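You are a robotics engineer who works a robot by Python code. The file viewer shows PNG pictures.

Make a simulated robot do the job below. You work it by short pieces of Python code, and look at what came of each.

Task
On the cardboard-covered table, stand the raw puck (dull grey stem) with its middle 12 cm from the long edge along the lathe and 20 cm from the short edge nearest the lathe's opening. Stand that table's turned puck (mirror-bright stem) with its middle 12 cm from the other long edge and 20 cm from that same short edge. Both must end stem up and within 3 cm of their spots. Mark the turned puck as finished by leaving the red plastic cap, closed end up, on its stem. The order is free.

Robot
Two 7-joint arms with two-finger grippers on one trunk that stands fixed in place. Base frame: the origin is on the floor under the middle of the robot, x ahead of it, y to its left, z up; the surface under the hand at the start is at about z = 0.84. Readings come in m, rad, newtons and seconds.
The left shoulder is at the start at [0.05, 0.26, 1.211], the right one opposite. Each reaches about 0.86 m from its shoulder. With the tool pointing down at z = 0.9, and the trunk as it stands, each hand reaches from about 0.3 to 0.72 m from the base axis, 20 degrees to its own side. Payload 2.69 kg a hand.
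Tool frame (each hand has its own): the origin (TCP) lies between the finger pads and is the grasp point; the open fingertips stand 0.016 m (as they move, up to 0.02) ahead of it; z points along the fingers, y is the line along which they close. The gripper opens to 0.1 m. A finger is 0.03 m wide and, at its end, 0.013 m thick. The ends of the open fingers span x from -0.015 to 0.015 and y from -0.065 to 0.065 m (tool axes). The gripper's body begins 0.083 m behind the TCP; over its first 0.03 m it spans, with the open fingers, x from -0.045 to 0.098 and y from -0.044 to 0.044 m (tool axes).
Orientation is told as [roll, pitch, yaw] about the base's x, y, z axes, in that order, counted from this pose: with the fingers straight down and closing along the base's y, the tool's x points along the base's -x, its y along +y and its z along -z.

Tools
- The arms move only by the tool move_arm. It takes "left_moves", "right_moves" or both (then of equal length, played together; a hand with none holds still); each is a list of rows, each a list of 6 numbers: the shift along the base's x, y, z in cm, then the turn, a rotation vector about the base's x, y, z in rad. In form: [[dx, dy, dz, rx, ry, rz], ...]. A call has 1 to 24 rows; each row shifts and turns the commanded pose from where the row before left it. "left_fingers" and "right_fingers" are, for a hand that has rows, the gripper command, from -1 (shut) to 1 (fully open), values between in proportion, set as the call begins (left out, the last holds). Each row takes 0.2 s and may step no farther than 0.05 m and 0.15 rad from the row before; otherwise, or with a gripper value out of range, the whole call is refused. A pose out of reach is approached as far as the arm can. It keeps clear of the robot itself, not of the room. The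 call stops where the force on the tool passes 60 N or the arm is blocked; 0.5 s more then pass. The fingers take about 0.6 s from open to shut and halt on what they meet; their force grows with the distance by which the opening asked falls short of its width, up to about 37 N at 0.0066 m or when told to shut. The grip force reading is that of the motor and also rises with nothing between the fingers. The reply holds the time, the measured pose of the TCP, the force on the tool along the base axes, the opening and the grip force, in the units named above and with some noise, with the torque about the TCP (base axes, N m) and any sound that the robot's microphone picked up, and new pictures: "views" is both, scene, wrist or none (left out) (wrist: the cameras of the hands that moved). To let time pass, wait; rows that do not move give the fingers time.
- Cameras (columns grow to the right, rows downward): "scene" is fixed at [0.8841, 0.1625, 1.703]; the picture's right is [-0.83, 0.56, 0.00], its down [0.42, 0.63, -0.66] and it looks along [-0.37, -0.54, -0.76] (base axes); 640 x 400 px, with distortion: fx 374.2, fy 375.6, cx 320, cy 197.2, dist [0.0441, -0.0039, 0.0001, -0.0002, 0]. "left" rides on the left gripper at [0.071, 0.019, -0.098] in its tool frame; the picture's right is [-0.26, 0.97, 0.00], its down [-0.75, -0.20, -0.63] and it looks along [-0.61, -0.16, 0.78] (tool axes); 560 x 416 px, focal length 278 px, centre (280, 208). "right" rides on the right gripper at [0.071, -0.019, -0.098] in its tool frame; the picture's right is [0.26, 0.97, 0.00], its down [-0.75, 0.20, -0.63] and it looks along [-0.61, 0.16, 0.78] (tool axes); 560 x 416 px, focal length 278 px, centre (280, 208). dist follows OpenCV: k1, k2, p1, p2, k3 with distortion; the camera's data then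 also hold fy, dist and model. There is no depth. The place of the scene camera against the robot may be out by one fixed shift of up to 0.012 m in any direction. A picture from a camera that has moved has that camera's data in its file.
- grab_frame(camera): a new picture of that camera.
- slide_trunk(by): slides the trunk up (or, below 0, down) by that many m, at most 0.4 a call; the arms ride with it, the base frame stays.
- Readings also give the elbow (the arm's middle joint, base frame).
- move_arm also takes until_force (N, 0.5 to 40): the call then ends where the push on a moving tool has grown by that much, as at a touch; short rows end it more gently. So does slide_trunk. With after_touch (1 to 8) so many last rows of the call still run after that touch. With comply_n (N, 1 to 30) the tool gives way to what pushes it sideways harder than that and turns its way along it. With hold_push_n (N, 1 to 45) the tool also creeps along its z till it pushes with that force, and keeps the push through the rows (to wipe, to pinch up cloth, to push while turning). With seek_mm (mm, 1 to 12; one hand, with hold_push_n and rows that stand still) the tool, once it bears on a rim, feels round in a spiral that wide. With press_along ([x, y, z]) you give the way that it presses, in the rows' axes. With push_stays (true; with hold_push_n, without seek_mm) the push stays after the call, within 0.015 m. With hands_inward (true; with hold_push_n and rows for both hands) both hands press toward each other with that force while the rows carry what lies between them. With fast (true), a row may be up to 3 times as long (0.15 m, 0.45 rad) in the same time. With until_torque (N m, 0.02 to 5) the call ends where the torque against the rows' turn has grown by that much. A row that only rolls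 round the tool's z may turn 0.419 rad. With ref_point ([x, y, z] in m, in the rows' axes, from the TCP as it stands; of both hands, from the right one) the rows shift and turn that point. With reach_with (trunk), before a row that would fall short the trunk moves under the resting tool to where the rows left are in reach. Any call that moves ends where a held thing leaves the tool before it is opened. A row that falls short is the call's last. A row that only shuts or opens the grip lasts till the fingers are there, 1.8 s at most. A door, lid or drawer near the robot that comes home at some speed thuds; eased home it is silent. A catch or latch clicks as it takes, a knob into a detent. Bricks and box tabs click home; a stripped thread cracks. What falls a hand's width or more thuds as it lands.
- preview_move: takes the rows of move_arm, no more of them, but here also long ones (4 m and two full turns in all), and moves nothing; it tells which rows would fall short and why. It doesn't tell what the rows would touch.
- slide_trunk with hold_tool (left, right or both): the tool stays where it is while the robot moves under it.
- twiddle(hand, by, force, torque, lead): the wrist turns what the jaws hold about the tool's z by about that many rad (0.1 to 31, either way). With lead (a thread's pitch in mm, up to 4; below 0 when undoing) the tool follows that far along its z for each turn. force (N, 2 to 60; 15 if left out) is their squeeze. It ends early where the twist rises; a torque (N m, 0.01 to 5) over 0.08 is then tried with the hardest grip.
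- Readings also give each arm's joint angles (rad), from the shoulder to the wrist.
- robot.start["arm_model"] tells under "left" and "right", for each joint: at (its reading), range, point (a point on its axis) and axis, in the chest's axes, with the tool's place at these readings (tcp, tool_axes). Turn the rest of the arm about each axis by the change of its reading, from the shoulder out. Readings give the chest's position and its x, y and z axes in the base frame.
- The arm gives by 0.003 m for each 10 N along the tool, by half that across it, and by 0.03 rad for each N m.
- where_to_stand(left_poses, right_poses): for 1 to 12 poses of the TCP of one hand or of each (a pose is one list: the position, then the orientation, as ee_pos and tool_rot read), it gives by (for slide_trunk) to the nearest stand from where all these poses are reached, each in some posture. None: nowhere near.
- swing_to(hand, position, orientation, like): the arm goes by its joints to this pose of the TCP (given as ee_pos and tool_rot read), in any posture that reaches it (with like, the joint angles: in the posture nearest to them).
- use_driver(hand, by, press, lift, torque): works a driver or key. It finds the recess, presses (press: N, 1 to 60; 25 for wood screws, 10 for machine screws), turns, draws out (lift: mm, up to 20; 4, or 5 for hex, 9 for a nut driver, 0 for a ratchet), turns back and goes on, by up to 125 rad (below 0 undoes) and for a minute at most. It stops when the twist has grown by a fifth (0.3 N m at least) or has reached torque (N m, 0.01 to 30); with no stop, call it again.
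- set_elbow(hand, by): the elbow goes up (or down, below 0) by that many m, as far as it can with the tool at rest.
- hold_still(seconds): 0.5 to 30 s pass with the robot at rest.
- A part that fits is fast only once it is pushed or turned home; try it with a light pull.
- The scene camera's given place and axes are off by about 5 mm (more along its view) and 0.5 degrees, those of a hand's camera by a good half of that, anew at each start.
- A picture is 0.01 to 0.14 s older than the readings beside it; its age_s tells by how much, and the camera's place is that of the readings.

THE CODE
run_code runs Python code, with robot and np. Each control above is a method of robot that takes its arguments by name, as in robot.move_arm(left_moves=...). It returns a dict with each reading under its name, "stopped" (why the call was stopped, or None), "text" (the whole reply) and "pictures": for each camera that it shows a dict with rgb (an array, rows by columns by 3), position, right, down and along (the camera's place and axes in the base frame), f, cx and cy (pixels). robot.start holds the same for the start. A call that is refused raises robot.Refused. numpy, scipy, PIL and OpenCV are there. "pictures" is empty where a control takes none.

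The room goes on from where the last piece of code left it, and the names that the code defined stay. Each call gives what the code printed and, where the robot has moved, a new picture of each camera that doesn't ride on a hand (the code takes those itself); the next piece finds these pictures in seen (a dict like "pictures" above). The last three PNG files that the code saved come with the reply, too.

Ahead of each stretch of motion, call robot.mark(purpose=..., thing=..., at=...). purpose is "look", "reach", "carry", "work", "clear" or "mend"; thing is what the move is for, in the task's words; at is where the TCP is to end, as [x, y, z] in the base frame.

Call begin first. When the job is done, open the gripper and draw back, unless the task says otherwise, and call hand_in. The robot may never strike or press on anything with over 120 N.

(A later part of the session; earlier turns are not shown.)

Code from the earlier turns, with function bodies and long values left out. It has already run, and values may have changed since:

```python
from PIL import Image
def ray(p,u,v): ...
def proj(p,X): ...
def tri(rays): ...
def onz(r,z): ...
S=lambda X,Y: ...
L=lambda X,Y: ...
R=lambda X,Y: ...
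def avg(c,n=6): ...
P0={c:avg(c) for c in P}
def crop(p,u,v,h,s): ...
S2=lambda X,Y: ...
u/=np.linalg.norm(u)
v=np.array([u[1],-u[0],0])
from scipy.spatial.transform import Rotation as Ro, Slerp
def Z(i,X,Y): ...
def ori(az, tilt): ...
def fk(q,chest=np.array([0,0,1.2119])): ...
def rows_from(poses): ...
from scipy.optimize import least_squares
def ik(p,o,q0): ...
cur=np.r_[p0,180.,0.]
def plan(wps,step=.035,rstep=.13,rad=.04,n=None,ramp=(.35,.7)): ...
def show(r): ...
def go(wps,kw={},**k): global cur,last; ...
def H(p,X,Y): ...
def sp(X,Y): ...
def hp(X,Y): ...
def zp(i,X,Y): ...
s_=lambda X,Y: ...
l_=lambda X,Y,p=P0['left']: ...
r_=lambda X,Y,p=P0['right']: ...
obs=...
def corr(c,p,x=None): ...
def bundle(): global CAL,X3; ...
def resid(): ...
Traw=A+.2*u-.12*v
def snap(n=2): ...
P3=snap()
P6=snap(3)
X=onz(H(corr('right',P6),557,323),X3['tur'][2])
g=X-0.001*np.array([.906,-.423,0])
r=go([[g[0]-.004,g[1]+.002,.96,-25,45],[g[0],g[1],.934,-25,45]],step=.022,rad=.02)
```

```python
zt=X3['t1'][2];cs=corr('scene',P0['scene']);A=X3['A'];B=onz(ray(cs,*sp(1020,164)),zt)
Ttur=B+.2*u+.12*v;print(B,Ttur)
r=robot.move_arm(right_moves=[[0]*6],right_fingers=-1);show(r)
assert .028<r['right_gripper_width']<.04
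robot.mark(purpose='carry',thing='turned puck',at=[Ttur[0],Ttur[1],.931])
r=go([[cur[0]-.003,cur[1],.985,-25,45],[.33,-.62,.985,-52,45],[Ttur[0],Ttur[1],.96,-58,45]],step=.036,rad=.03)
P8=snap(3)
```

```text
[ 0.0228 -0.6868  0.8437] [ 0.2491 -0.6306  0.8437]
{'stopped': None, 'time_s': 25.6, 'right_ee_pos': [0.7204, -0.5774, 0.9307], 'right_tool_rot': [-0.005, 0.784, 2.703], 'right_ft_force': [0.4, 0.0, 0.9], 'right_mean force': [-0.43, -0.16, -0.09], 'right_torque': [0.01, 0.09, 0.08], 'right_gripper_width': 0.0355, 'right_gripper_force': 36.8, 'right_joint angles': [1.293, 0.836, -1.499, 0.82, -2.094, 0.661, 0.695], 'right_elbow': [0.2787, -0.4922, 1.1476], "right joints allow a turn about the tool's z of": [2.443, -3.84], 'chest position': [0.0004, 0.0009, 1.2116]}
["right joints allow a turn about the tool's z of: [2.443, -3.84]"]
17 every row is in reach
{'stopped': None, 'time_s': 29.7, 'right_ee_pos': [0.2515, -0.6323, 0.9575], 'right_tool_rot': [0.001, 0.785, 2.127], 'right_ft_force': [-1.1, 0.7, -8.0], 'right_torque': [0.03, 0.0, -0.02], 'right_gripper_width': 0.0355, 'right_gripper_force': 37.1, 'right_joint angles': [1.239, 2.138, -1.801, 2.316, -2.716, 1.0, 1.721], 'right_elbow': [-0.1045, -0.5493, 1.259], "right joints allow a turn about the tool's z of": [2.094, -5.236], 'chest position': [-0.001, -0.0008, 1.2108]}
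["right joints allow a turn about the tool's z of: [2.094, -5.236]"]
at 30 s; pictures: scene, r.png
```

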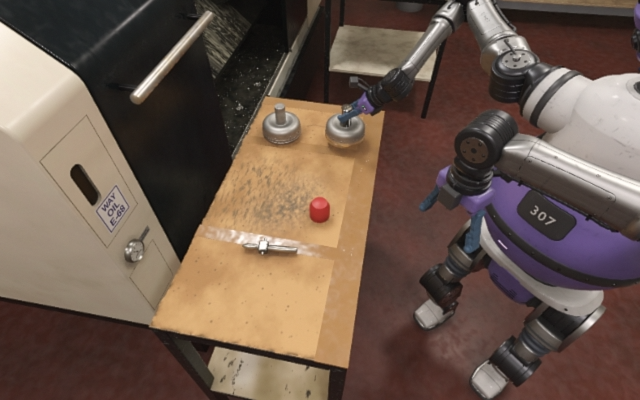

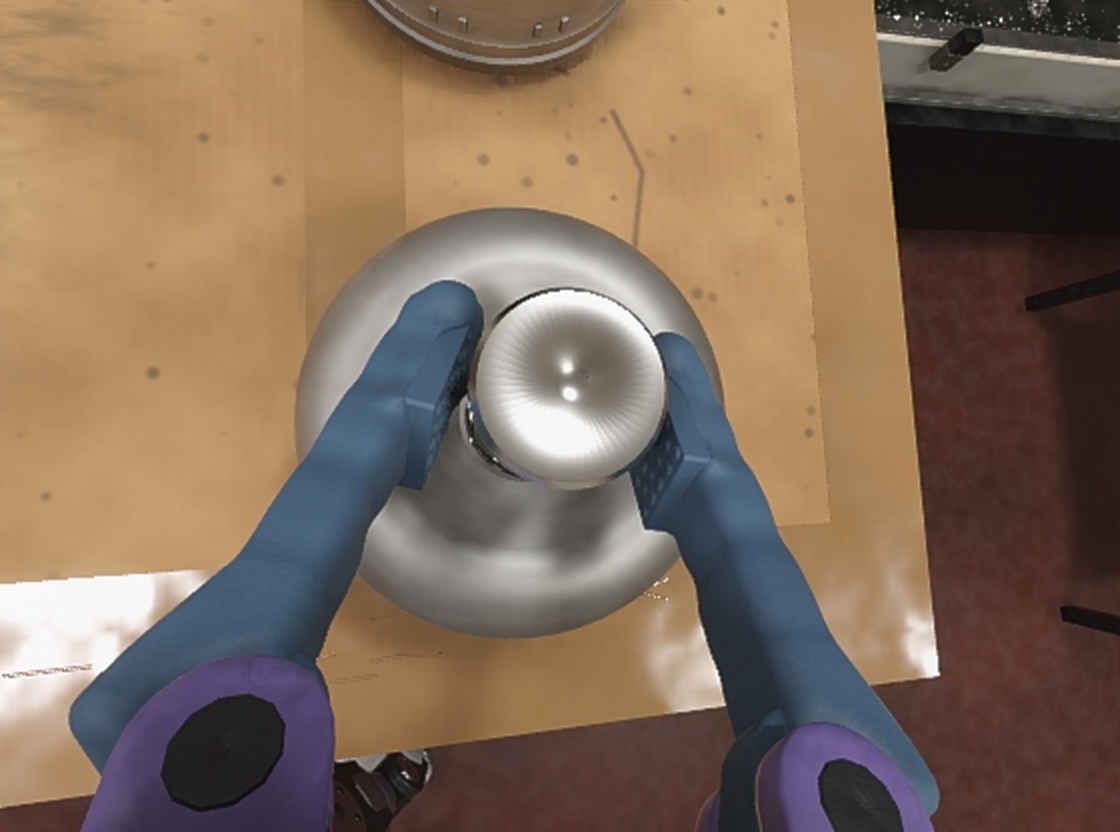

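```python
c8=corr('right',P8);top=onz(H(c8,569,386),.9575+.028);print(top)
for q in [(939,677),(873,0),(10,807),(560,735)]:
    X=onz(H(c8,*q),zt);print(q,X,(top-X)@u,(top-X)@v)
B8=onz(H(c8,939,677),zt);d=(B8+.2*u+.12*v-top)[:2];print('correction',d)
assert np.linalg.norm(d)<.012
rows=[[d[0]*25,d[1]*25,-.5,0,0,0]]*4+[[0,0,-.25,0,0,0]]*7
r=robot.move_arm(right_moves=rows,until_force=7);show(r)
P9=snap(3)
if r['stopped'] and r['right_ee_pos'][2]<.935:
    robot.mark(purpose='clear',thing='turned puck',at=r['right_ee_pos'])
    r=robot.move_arm(right_moves=[[0]*6],right_fingers=.9);show(r)
cur[:3]=r['right_ee_pos']
P10=snap(3)
```

```text
[ 0.2512 -0.6297  0.9855]
(939, 677) [ 0.0191 -0.6869  0.8437] 0.20474027973829395 0.12326488133518143
(873, 0) [ 0.2638 -0.9273  0.8437] 0.20116502746203438 -0.21979942755841736
(10, 807) [ 0.2858 -0.4191  0.8437] -0.1731601045557273 0.12465477234386191
(560, 735) [ 0.1478 -0.5549  0.8437] 0.020483587920875297 0.12590328792568475
correction [-0.0057 -0.001 ]
{'stopped': "stopped in row 9 (right hand): the force on the tool changed by as much as was asked; the commanded pose now lies on the row's line, as far along as the tool got", 'time_s': 32.0, 'right_ee_pos': [0.245, -0.6335, 0.9326], 'right_tool_rot': [-0.005, 0.784, 2.124], 'right_ft_force': [1.0, -0.2, -6.9], 'right_torque': [0.03, 0.0, 0.01], 'right_gripper_width': 0.0355, 'right_gripper_force': 36.8, 'right_joint angles': [1.251, 2.112, -1.906, 2.286, -2.824, 0.965, 1.805], 'right_elbow': [-0.0998, -0.5513, 1.2498], "right joints allow a turn about the tool's z of": [2.094, -4.887], 'chest position': [-0.0012, -0.0005, 1.2107]}
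["right joints allow a turn about the tool's z of: [2.094, -4.887]", "stopped in row 9 (right hand): the force on the tool changed by as much as was asked; the commanded pose now lies on the row's line, as far along as the tool got"]
{'stopped': None, 'time_s': 32.7, 'right_ee_pos': [0.2445, -0.6328, 0.9323], 'right_tool_rot': [-0.005, 0.787, 2.124], 'right_ft_force': [0.0, 0.4, 0.2], 'right_mean force': [-0.29, 0.04, -1.51], 'right_torque': [0.05, 0.02, -0.02], 'right_gripper_width': 0.0948, 'right_gripper_force': 0.1, 'right_joint angles': [1.251, 2.11, -1.906, 2.283, -2.824, 0.963, 1.805], 'right_elbow': [-0.0965, -0.5546, 1.2535], "right joints allow a turn about the tool's z of": [2.094, -4.887], 'chest position': [0.0001, 0.0004, 1.21]}
["right joints allow a turn about the tool's z of: [2.094, -4.887]"]
at 33 s; pictures: scene, r.png
```

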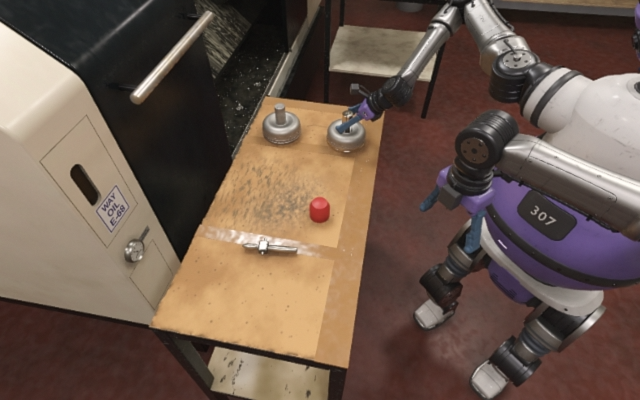

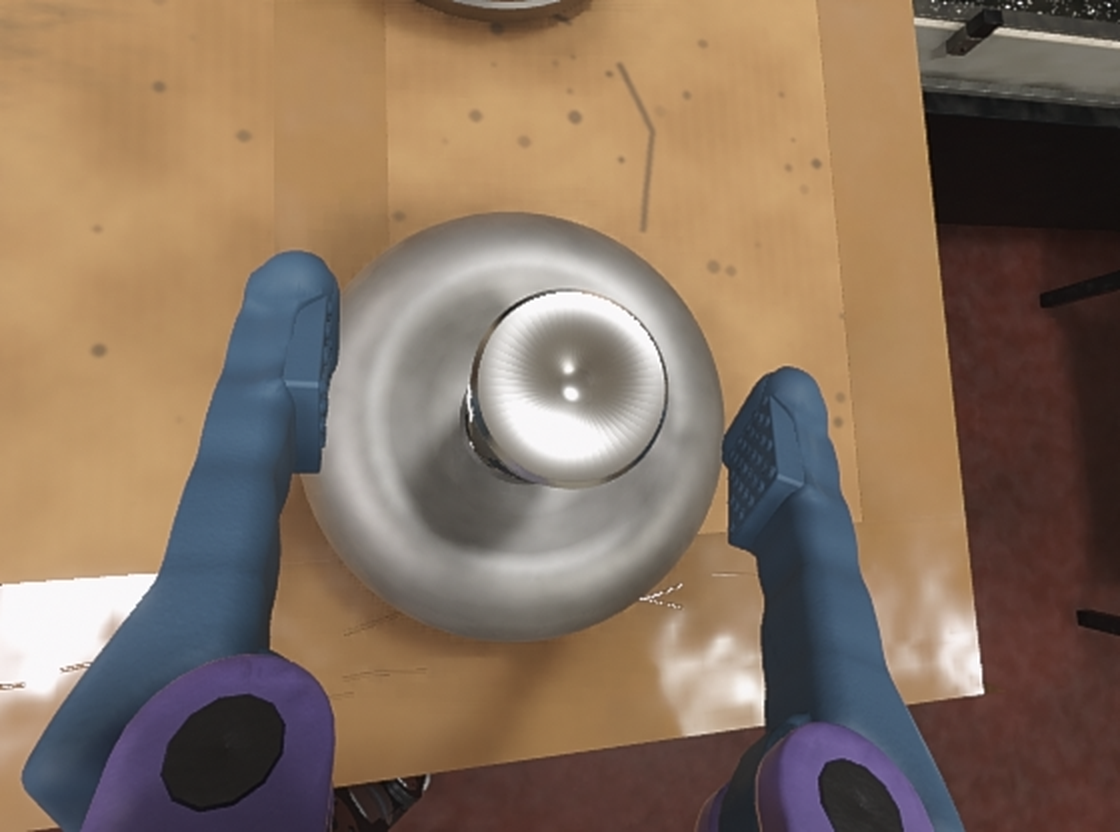

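```python
stem=onz(H(corr('right',P10),569,388),.959);print('stem',stem)
robot.mark(purpose='reach',thing='red plastic cap',at=[.506,-.408,.876])
r=go([[cur[0]+.003,cur[1]+.002,1.008,-58,45],[.37,-.525,1.0,-47,45],[.497,-.403,.94,-35,45]],step=.04,rad=.035)
P11=snap(3);print(proj(corr('right',P11),X3['cap'])*2+1)
```

```text
stem [ 0.2466 -0.6312  0.959 ]
13 every row is in reach
{'stopped': None, 'time_s': 35.8, 'right_ee_pos': [0.495, -0.4016, 0.9396], 'right_tool_rot': [-0.003, 0.785, 2.527], 'right_ft_force': [-0.5, 0.6, 0.4], 'right_torque': [0.0, -0.01, -0.01], 'right_gripper_width': 0.0948, 'right_gripper_force': 0.0, 'right_joint angles': [1.196, 1.196, -1.567, 2.107, -2.67, 1.4, 1.723], 'right_elbow': [0.1797, -0.5605, 1.1606], "right joints allow a turn about the tool's z of": [1.396, -5.061], 'chest position': [-0.0007, -0.0002, 1.2114]}
["right joints allow a turn about the tool's z of: [1.396, -5.061]"]
[[532.7212 375.492 ]]
at 36 s; pictures: scene, r.png
```

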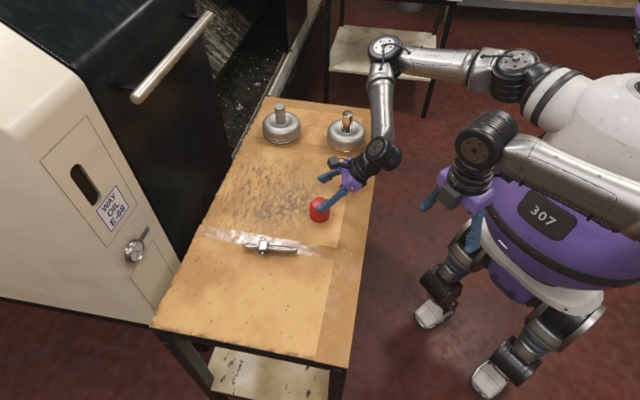

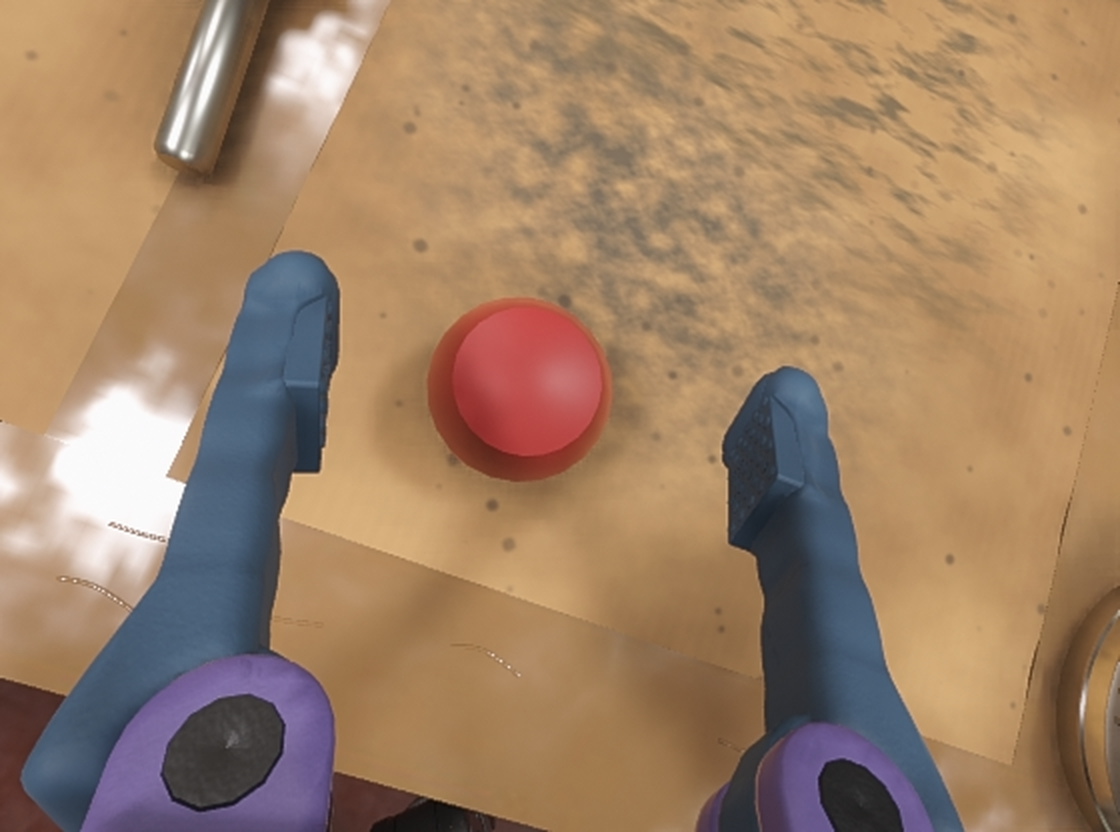

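```python
c11=corr('right',P11);X=onz(H(c11,527,380),.897);print(X,np.linalg.norm(onz(H(c11,428,389),.885)-onz(H(c11,612,389),.885)))
def lft(az):return np.array([-np.sin(np.radians(az)),np.cos(np.radians(az)),0])
g=X-.002*lft(-35)
r=go([[g[0],g[1],.91,-35,45],[g[0],g[1],.875,-35,45]],step=.022,rad=.02)
r=robot.move_arm(right_moves=[[0]*6],right_fingers=.08);show(r)
P12=snap(3);tcp12=np.array(r['right_ee_pos'])
```

```text
[ 0.5062 -0.4053  0.897 ] 0.05834139568046711
5 every row is in reach
{'stopped': None, 'time_s': 37.3, 'right_ee_pos': [0.5036, -0.4055, 0.8752], 'right_tool_rot': [-0.001, 0.785, 2.527], 'right_ft_force': [0.3, -0.3, -0.4], 'right_torque': [-0.02, 0.02, -0.01], 'right_gripper_width': 0.0948, 'right_gripper_force': 0.0, 'right_joint angles': [1.08, 1.131, -1.604, 1.977, -2.791, 1.302, 1.796], 'right_elbow': [0.1908, -0.5503, 1.1377], "right joints allow a turn about the tool's z of": [1.396, -5.236], 'chest position': [-0.0006, -0.0002, 1.2113]}
["right joints allow a turn about the tool's z of: [1.396, -5.236]"]
{'stopped': None, 'time_s': 38.2, 'right_ee_pos': [0.5037, -0.4056, 0.8753], 'right_tool_rot': [-0.001, 0.785, 2.527], 'right_ft_force': [0.6, 0.4, -0.1], 'right_mean force': [-0.15, 0.01, 0.23], 'right_torque': [-0.02, 0.0, 0.02], 'right_gripper_width': 0.0588, 'right_gripper_force': 20.8, 'right_joint angles': [1.08, 1.129, -1.604, 1.977, -2.791, 1.302, 1.796], 'right_elbow': [0.1908, -0.5503, 1.1377], "right joints allow a turn about the tool's z of": [1.396, -5.236], 'chest position': [-0.0006, -0.0002, 1.2113]}
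["right joints allow a turn about the tool's z of: [1.396, -5.236]"]
at 38 s; pictures: scene, r.png
```

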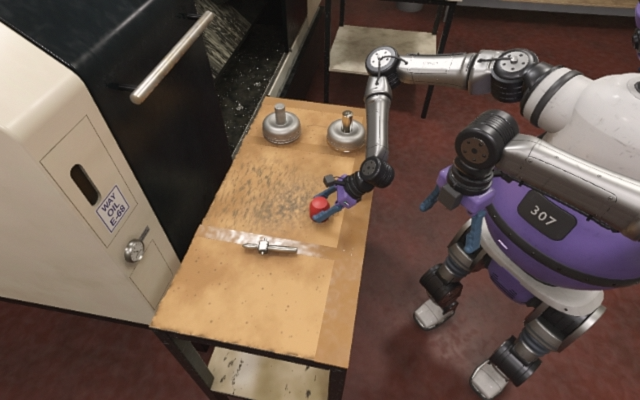

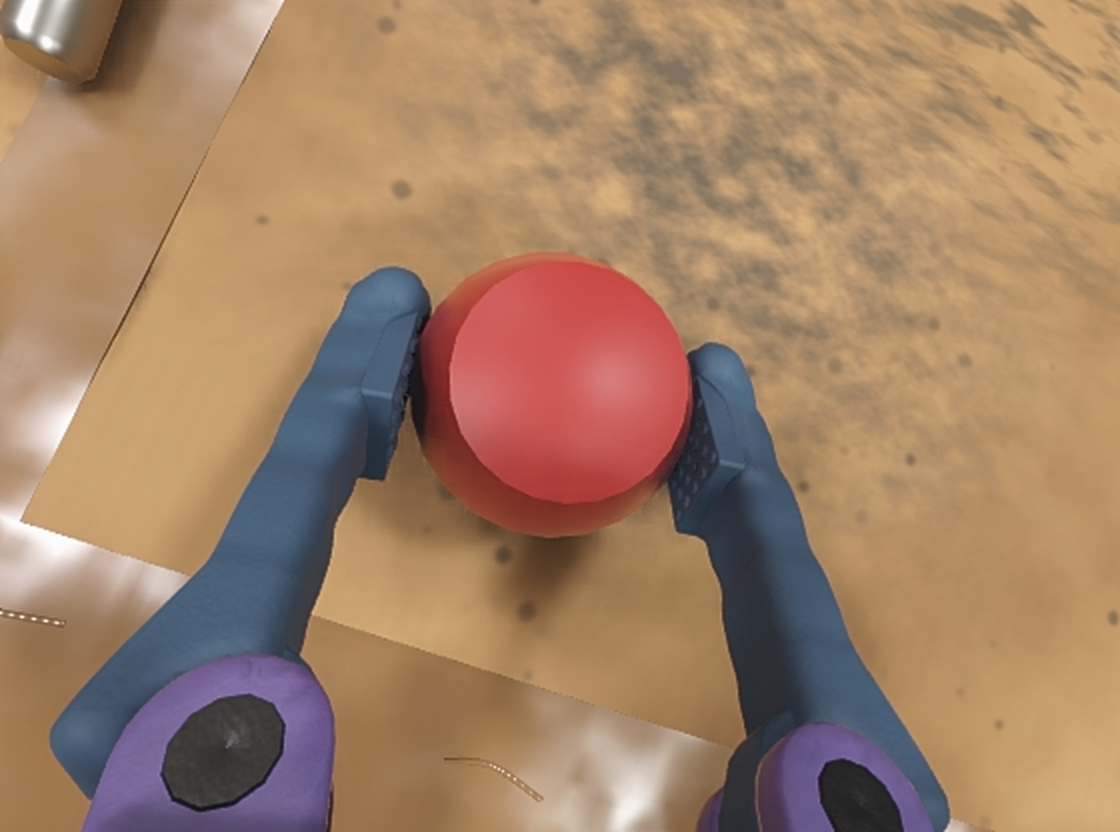

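```python
off=onz(H(corr('right',P12),569,382),.897)-tcp12;print(off)
off58=Ro.from_euler('z',-23,degrees=True).apply(off);g=stem-off58;print(g)
robot.mark(purpose='carry',thing='red plastic cap',at=[g[0],g[1],.941])
r=go([[cur[0]-.005,cur[1]-.004,.94,-35,45],[.37,-.525,1.02,-47,45],[g[0]+.012,g[1]+.01,1.018,-57,45],[g[0],g[1],1.003,-58,45]],step=.036,rad=.04)
P13=snap(3);tcp13=np.array(r['right_ee_pos'])
PS=avg('scene',3);PL=avg('left',3)
crop(PS,346,118,40,12).save('s.png')
```

```text
[0.0014 0.0009 0.0217]
[ 0.2449 -0.6314  0.9373]
14 every row is in reach
{'stopped': None, 'time_s': 41.6, 'right_ee_pos': [0.2442, -0.6303, 1.0034], 'right_tool_rot': [-0.005, 0.788, 2.123], 'right_ft_force': [0.3, 0.6, -0.3], 'right_torque': [0.01, 0.04, -0.02], 'right_gripper_width': 0.0588, 'right_gripper_force': 20.6, 'right_joint angles': [1.241, 2.234, -1.656, 2.374, -2.548, 1.021, 1.583], 'right_elbow': [-0.1287, -0.531, 1.2694], "right joints allow a turn about the tool's z of": [2.269, -5.411], 'chest position': [-0.0002, 0.0004, 1.2107]}
["right joints allow a turn about the tool's z of: [2.269, -5.411]"]
at 42 s; pictures: scene, r.png, s.png
```

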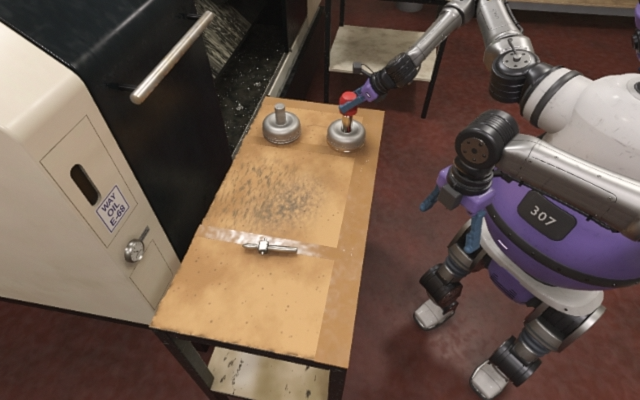

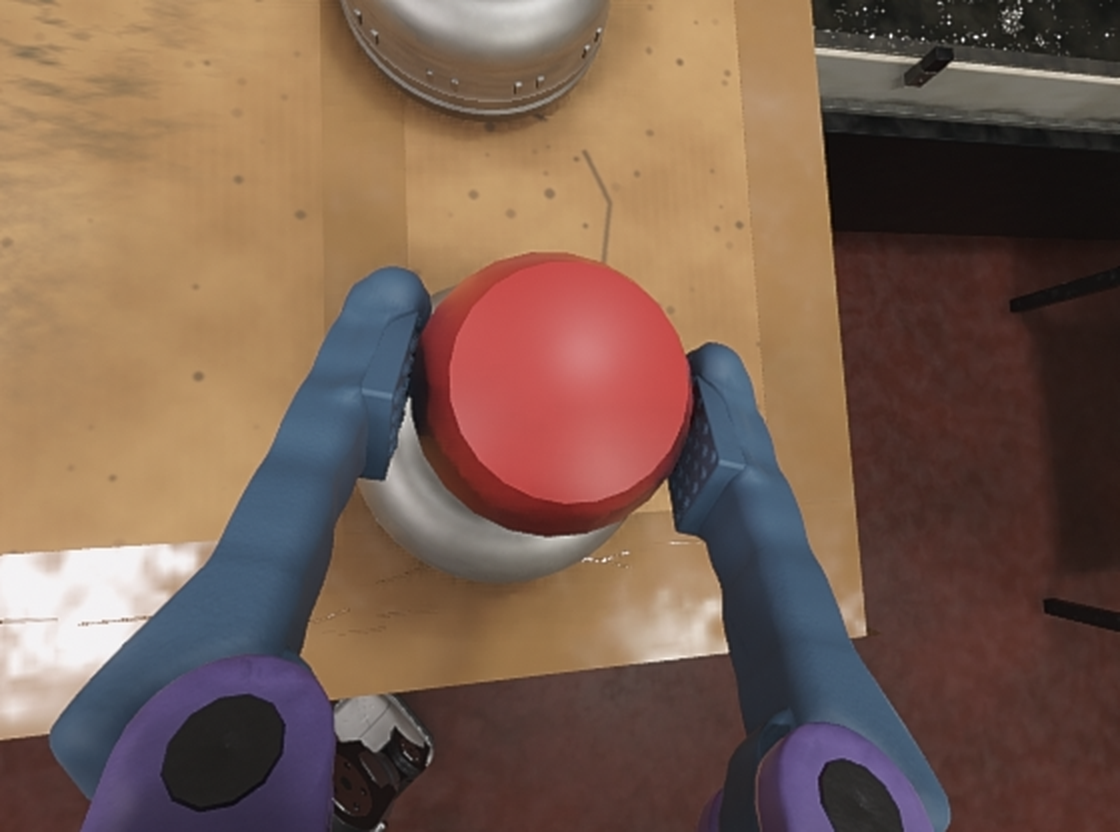

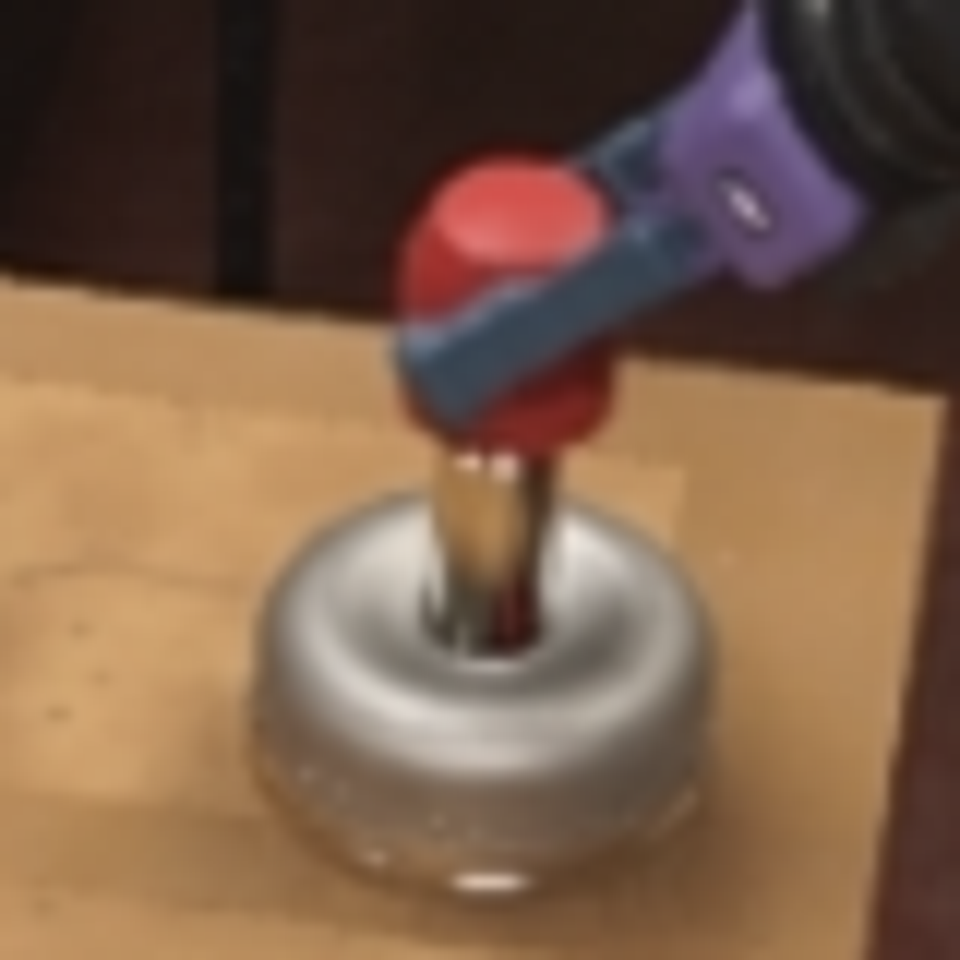

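```python
def circ(p,pts,z):
    Q=np.array([onz(H(p,*q),z)[:2] for q in pts])
    s=least_squares(lambda x:np.linalg.norm(Q-x[:2],axis=1)-x[2],np.r_[Q.mean(0),.06]);return s.x
c13=corr('right',P13)
b13=circ(c13,[(362,490),(410,553),(505,582),(580,560),(628,515),(432,294)],.872)
b10=circ(corr('right',P10),[(511,211),(724,425),(515,641),(309,495)],.872)
capc=onz(H(c13,569,382),tcp13[2]+.0217);print(b13,b10,capc,stem)
assert np.linalg.norm((b13-b10)[:2])<.003
d=(stem-capc)[:2]
robot.mark(purpose='work',thing='red plastic cap',at=[g[0],g[1],.941])
rows=[[d[0]*50,d[1]*50,-.5,0,0,0]]*2+[[0,0,-.5,0,0,0]]*9+[[0,0,-.25,0,0,0]]*7
r=robot.move_arm(right_moves=rows,until_force=6);show(r)
P14=snap(3);PS=avg('scene',3);crop(PS,346,118,40,12).save('s.png')
```

```text
[ 0.2449 -0.6332  0.0687] [ 0.2455 -0.6345  0.0705] [ 0.2462 -0.6291  1.0251] [ 0.2466 -0.6312  0.959 ]
{'stopped': "stopped in row 18 (right hand): the force on the tool changed by as much as was asked; the commanded pose now lies on the row's line, as far along as the tool got", 'time_s': 45.7, 'right_ee_pos': [0.2445, -0.6324, 0.9352], 'right_tool_rot': [-0.004, 0.785, 2.123], 'right_ft_force': [1.4, 0.3, 0.0], 'right_torque': [0.01, 0.01, 0.01], 'right_gripper_width': 0.0588, 'right_gripper_force': 20.7, 'right_joint angles': [1.274, 2.117, -1.904, 2.288, -2.803, 0.976, 1.775], 'right_elbow': [-0.0989, -0.5511, 1.2503], "right joints allow a turn about the tool's z of": [2.094, -5.061], 'chest position': [-0.0003, 0.0005, 1.2107]}
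["right joints allow a turn about the tool's z of: [2.094, -5.061]", "stopped in row 18 (right hand): the force on the tool changed by as much as was asked; the commanded pose now lies on the row's line, as far along as the tool got"]
at 46 s; pictures: scene, r.png, s.png
```

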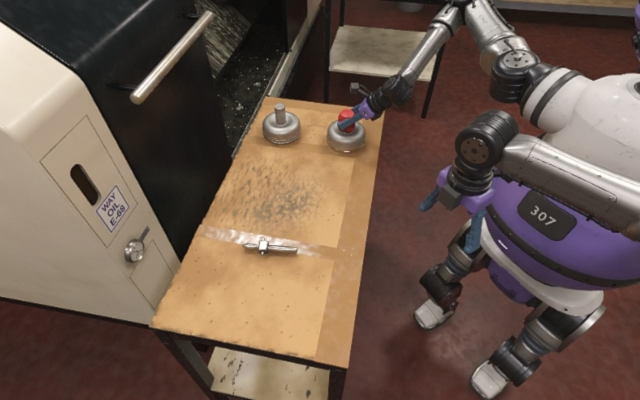

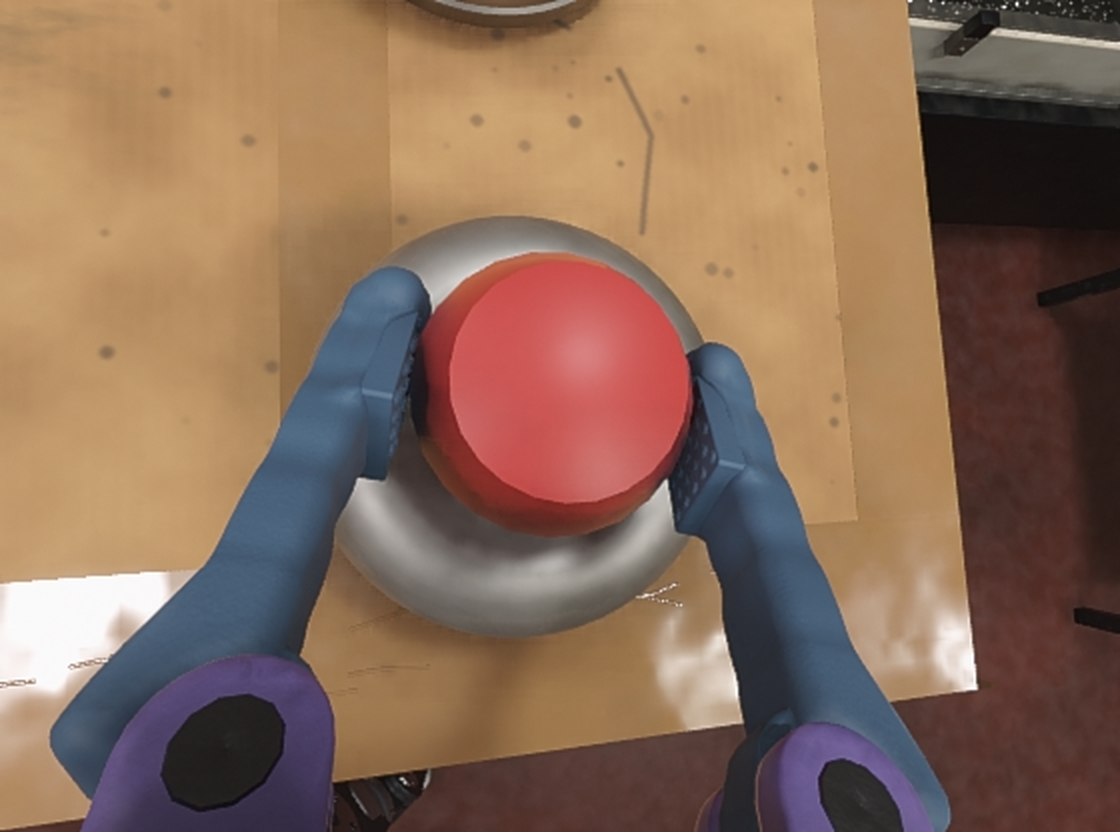

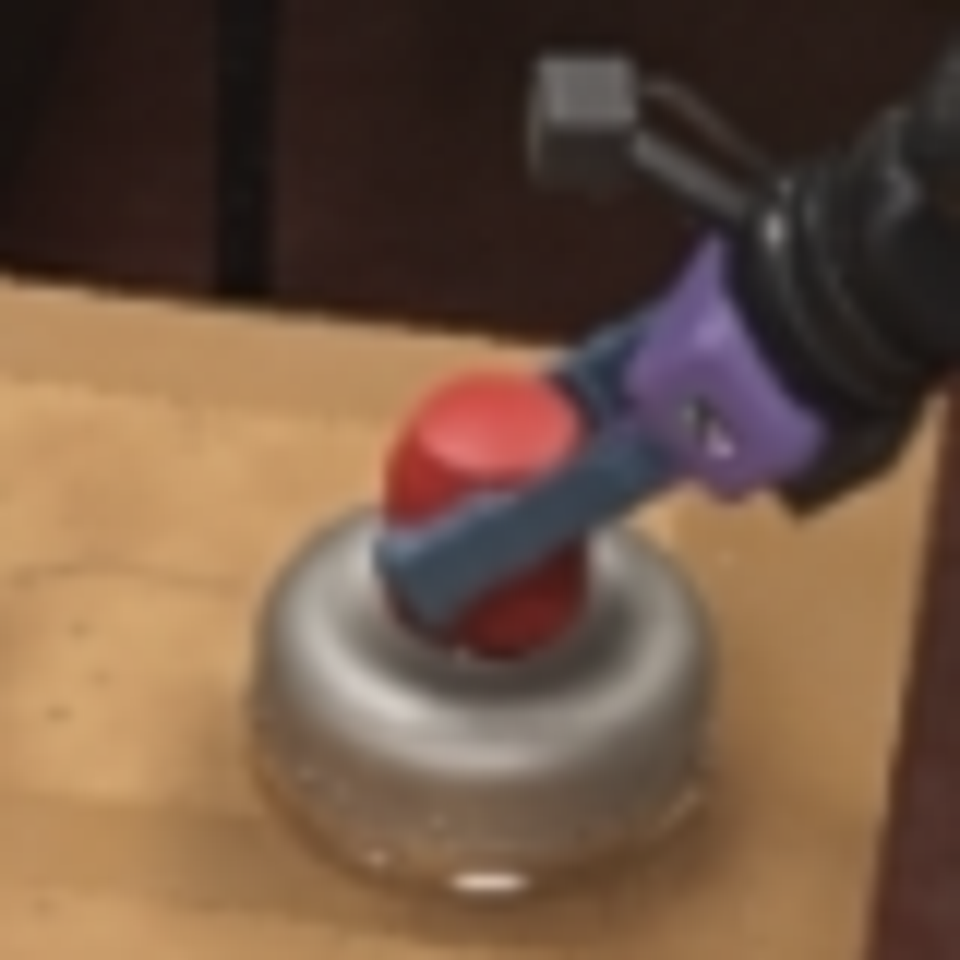

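```python
robot.mark(purpose='clear',thing='red plastic cap',at=[.255,-.575,1.08])
r=robot.move_arm(right_moves=[[0]*6],right_fingers=1);show(r)
cur[:3]=r['right_ee_pos']
r=go([[cur[0],cur[1]+.002,1.01,-58,42],[.255,-.575,1.08,-54,25]],step=.03,rad=.03)
P15=snap(3);PS=avg('scene',4);crop(PS,315,125,75,7).save('s.png')
Image.fromarray(PS['rgb']).crop((130,70,410,390)).resize((1120,1280),Image.LANCZOS).save('s2.png')
```

```text
{'stopped': None, 'time_s': 46.5, 'right_ee_pos': [0.2448, -0.6325, 0.9355], 'right_tool_rot': [-0.004, 0.785, 2.123], 'right_ft_force': [0.6, 0.1, 0.7], 'right_mean force': [-0.5, 0.49, 0.46], 'right_torque': [0.01, 0.01, 0.0], 'right_gripper_width': 0.0994, 'right_gripper_force': 0.1, 'right_joint angles': [1.274, 2.117, -1.904, 2.288, -2.803, 0.976, 1.777], 'right_elbow': [-0.0989, -0.5511, 1.2503], "right joints allow a turn about the tool's z of": [2.094, -5.061], 'chest position': [-0.0003, 0.0005, 1.2107]}
["right joints allow a turn about the tool's z of: [2.094, -5.061]"]
8 every row is in reach
{'stopped': None, 'time_s': 48.6, 'right_ee_pos': [0.2568, -0.5752, 1.0805], 'right_tool_rot': [0.0, 0.432, 2.197], 'right_ft_force': [0.0, 1.0, 0.0], 'right_torque': [-0.02, -0.02, -0.02], 'right_gripper_width': 0.0994, 'right_gripper_force': 0.0, 'right_joint angles': [1.176, 2.201, -1.143, 2.321, -1.731, 1.307, 1.173], 'right_elbow': [-0.1112, -0.5343, 1.2867], "right joints allow a turn about the tool's z of": [1.745, -4.189], 'chest position': [-0.0001, 0.0004, 1.2107]}
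["right joints allow a turn about the tool's z of: [1.745, -4.189]"]
at 49 s; pictures: scene, r.png, s.png, s2.png
```

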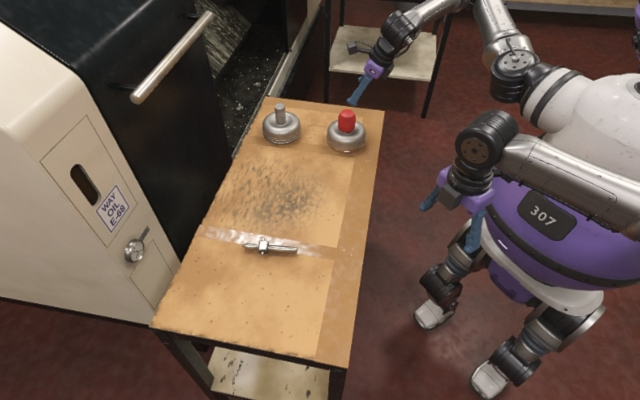

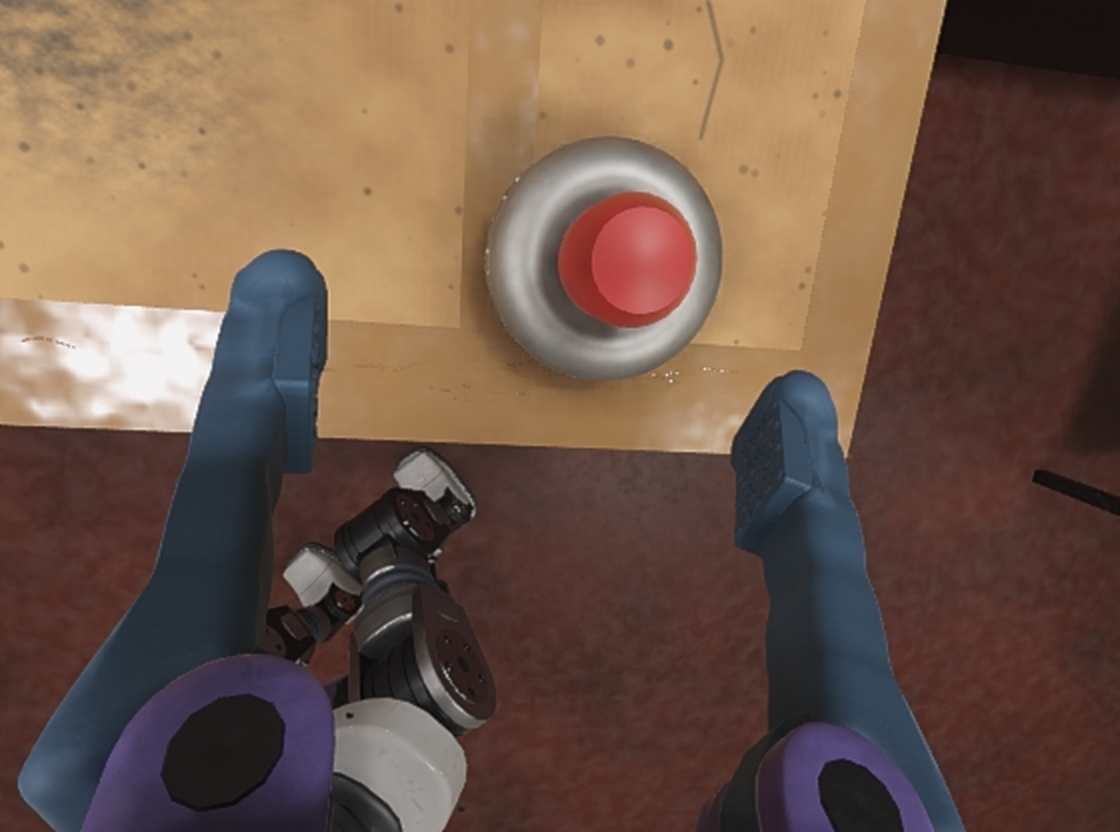

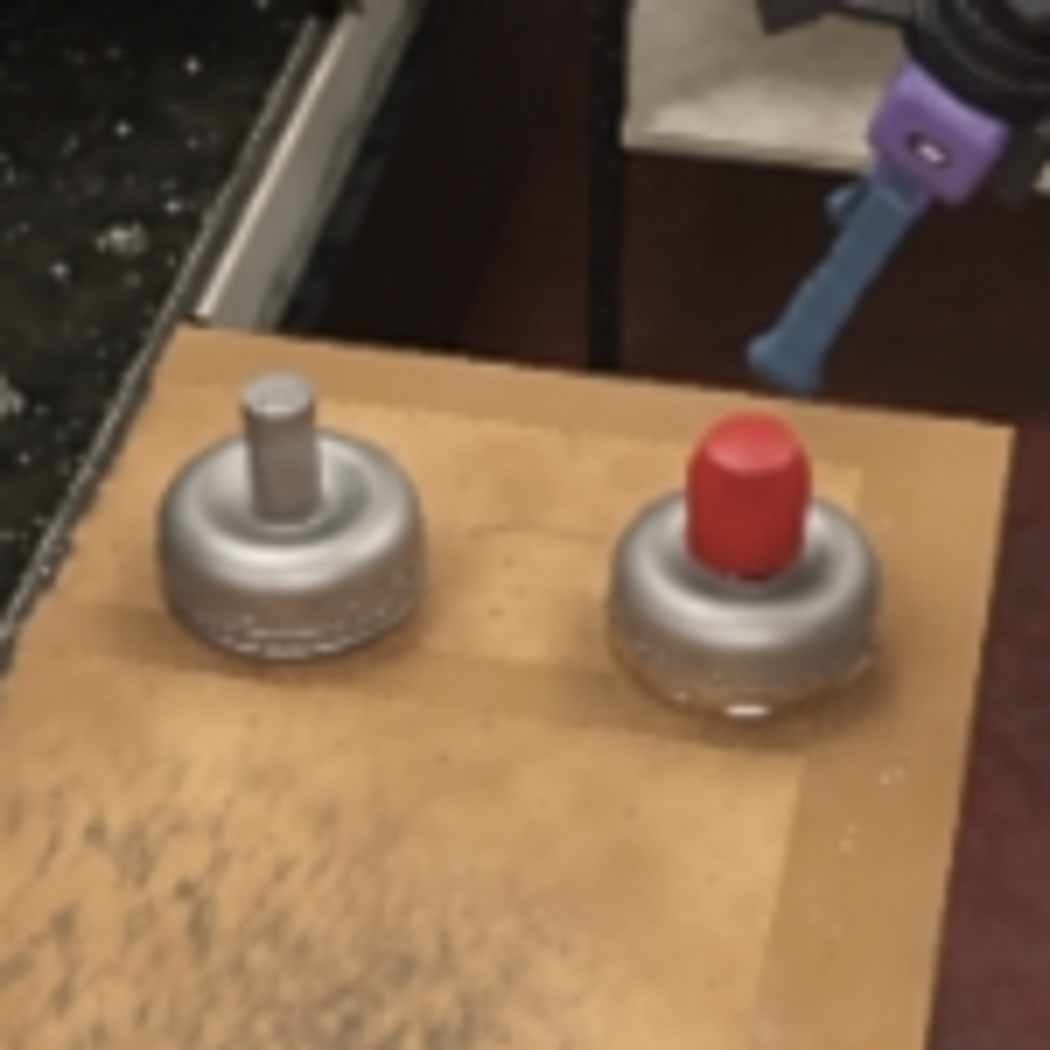

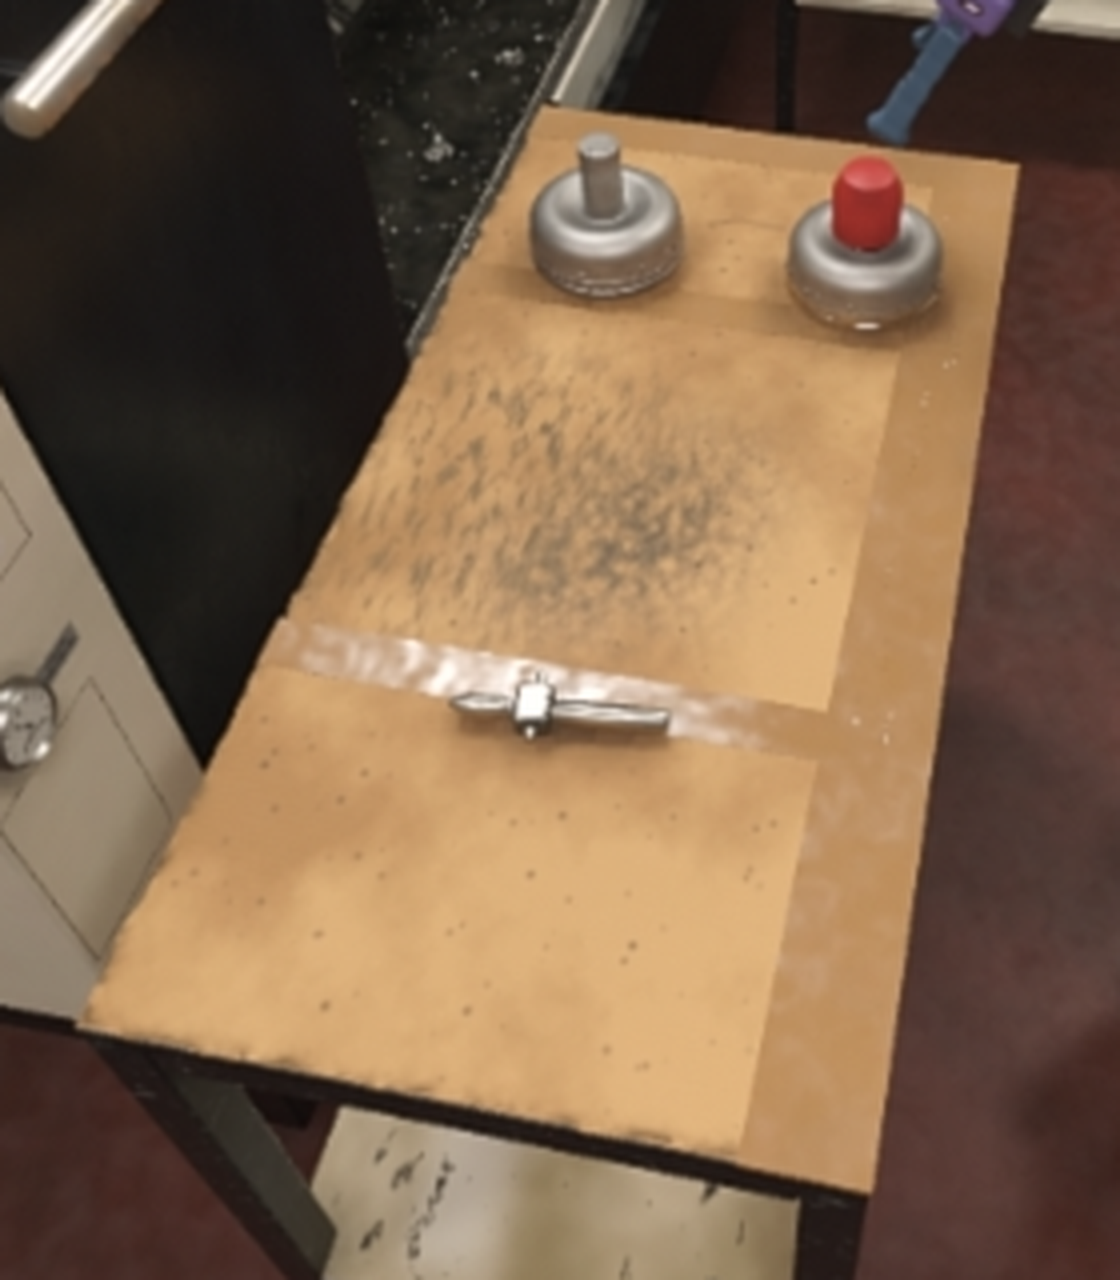

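```python
cs=corr('scene',PS);f=lambda X,Y:ray(cs,240+X/7-.5,50+Y/7-.5)
raw=onz(f(277,394),.9545);cap,e=tri([f(752,441),H(corr('right',P15),644,260)])
print('raw',raw,'short',(raw-A)@u,'long',(A-raw)@v)
print('cap',cap,e,'short',(cap-B8)@u,'long',(cap-B8)@v)
```

```text
raw [ 0.4118 -0.7916  0.9545] short 0.20191238333951989 long 0.12145709233099324
cap [ 0.2461 -0.6345  0.9573] [0.0001, 0.0001] short 0.19769743684905677 long 0.12312469009255943
at 49 s; pictures: none, as the robot has not moved
```

Request:
hand_in()

```text
Handed in.
```

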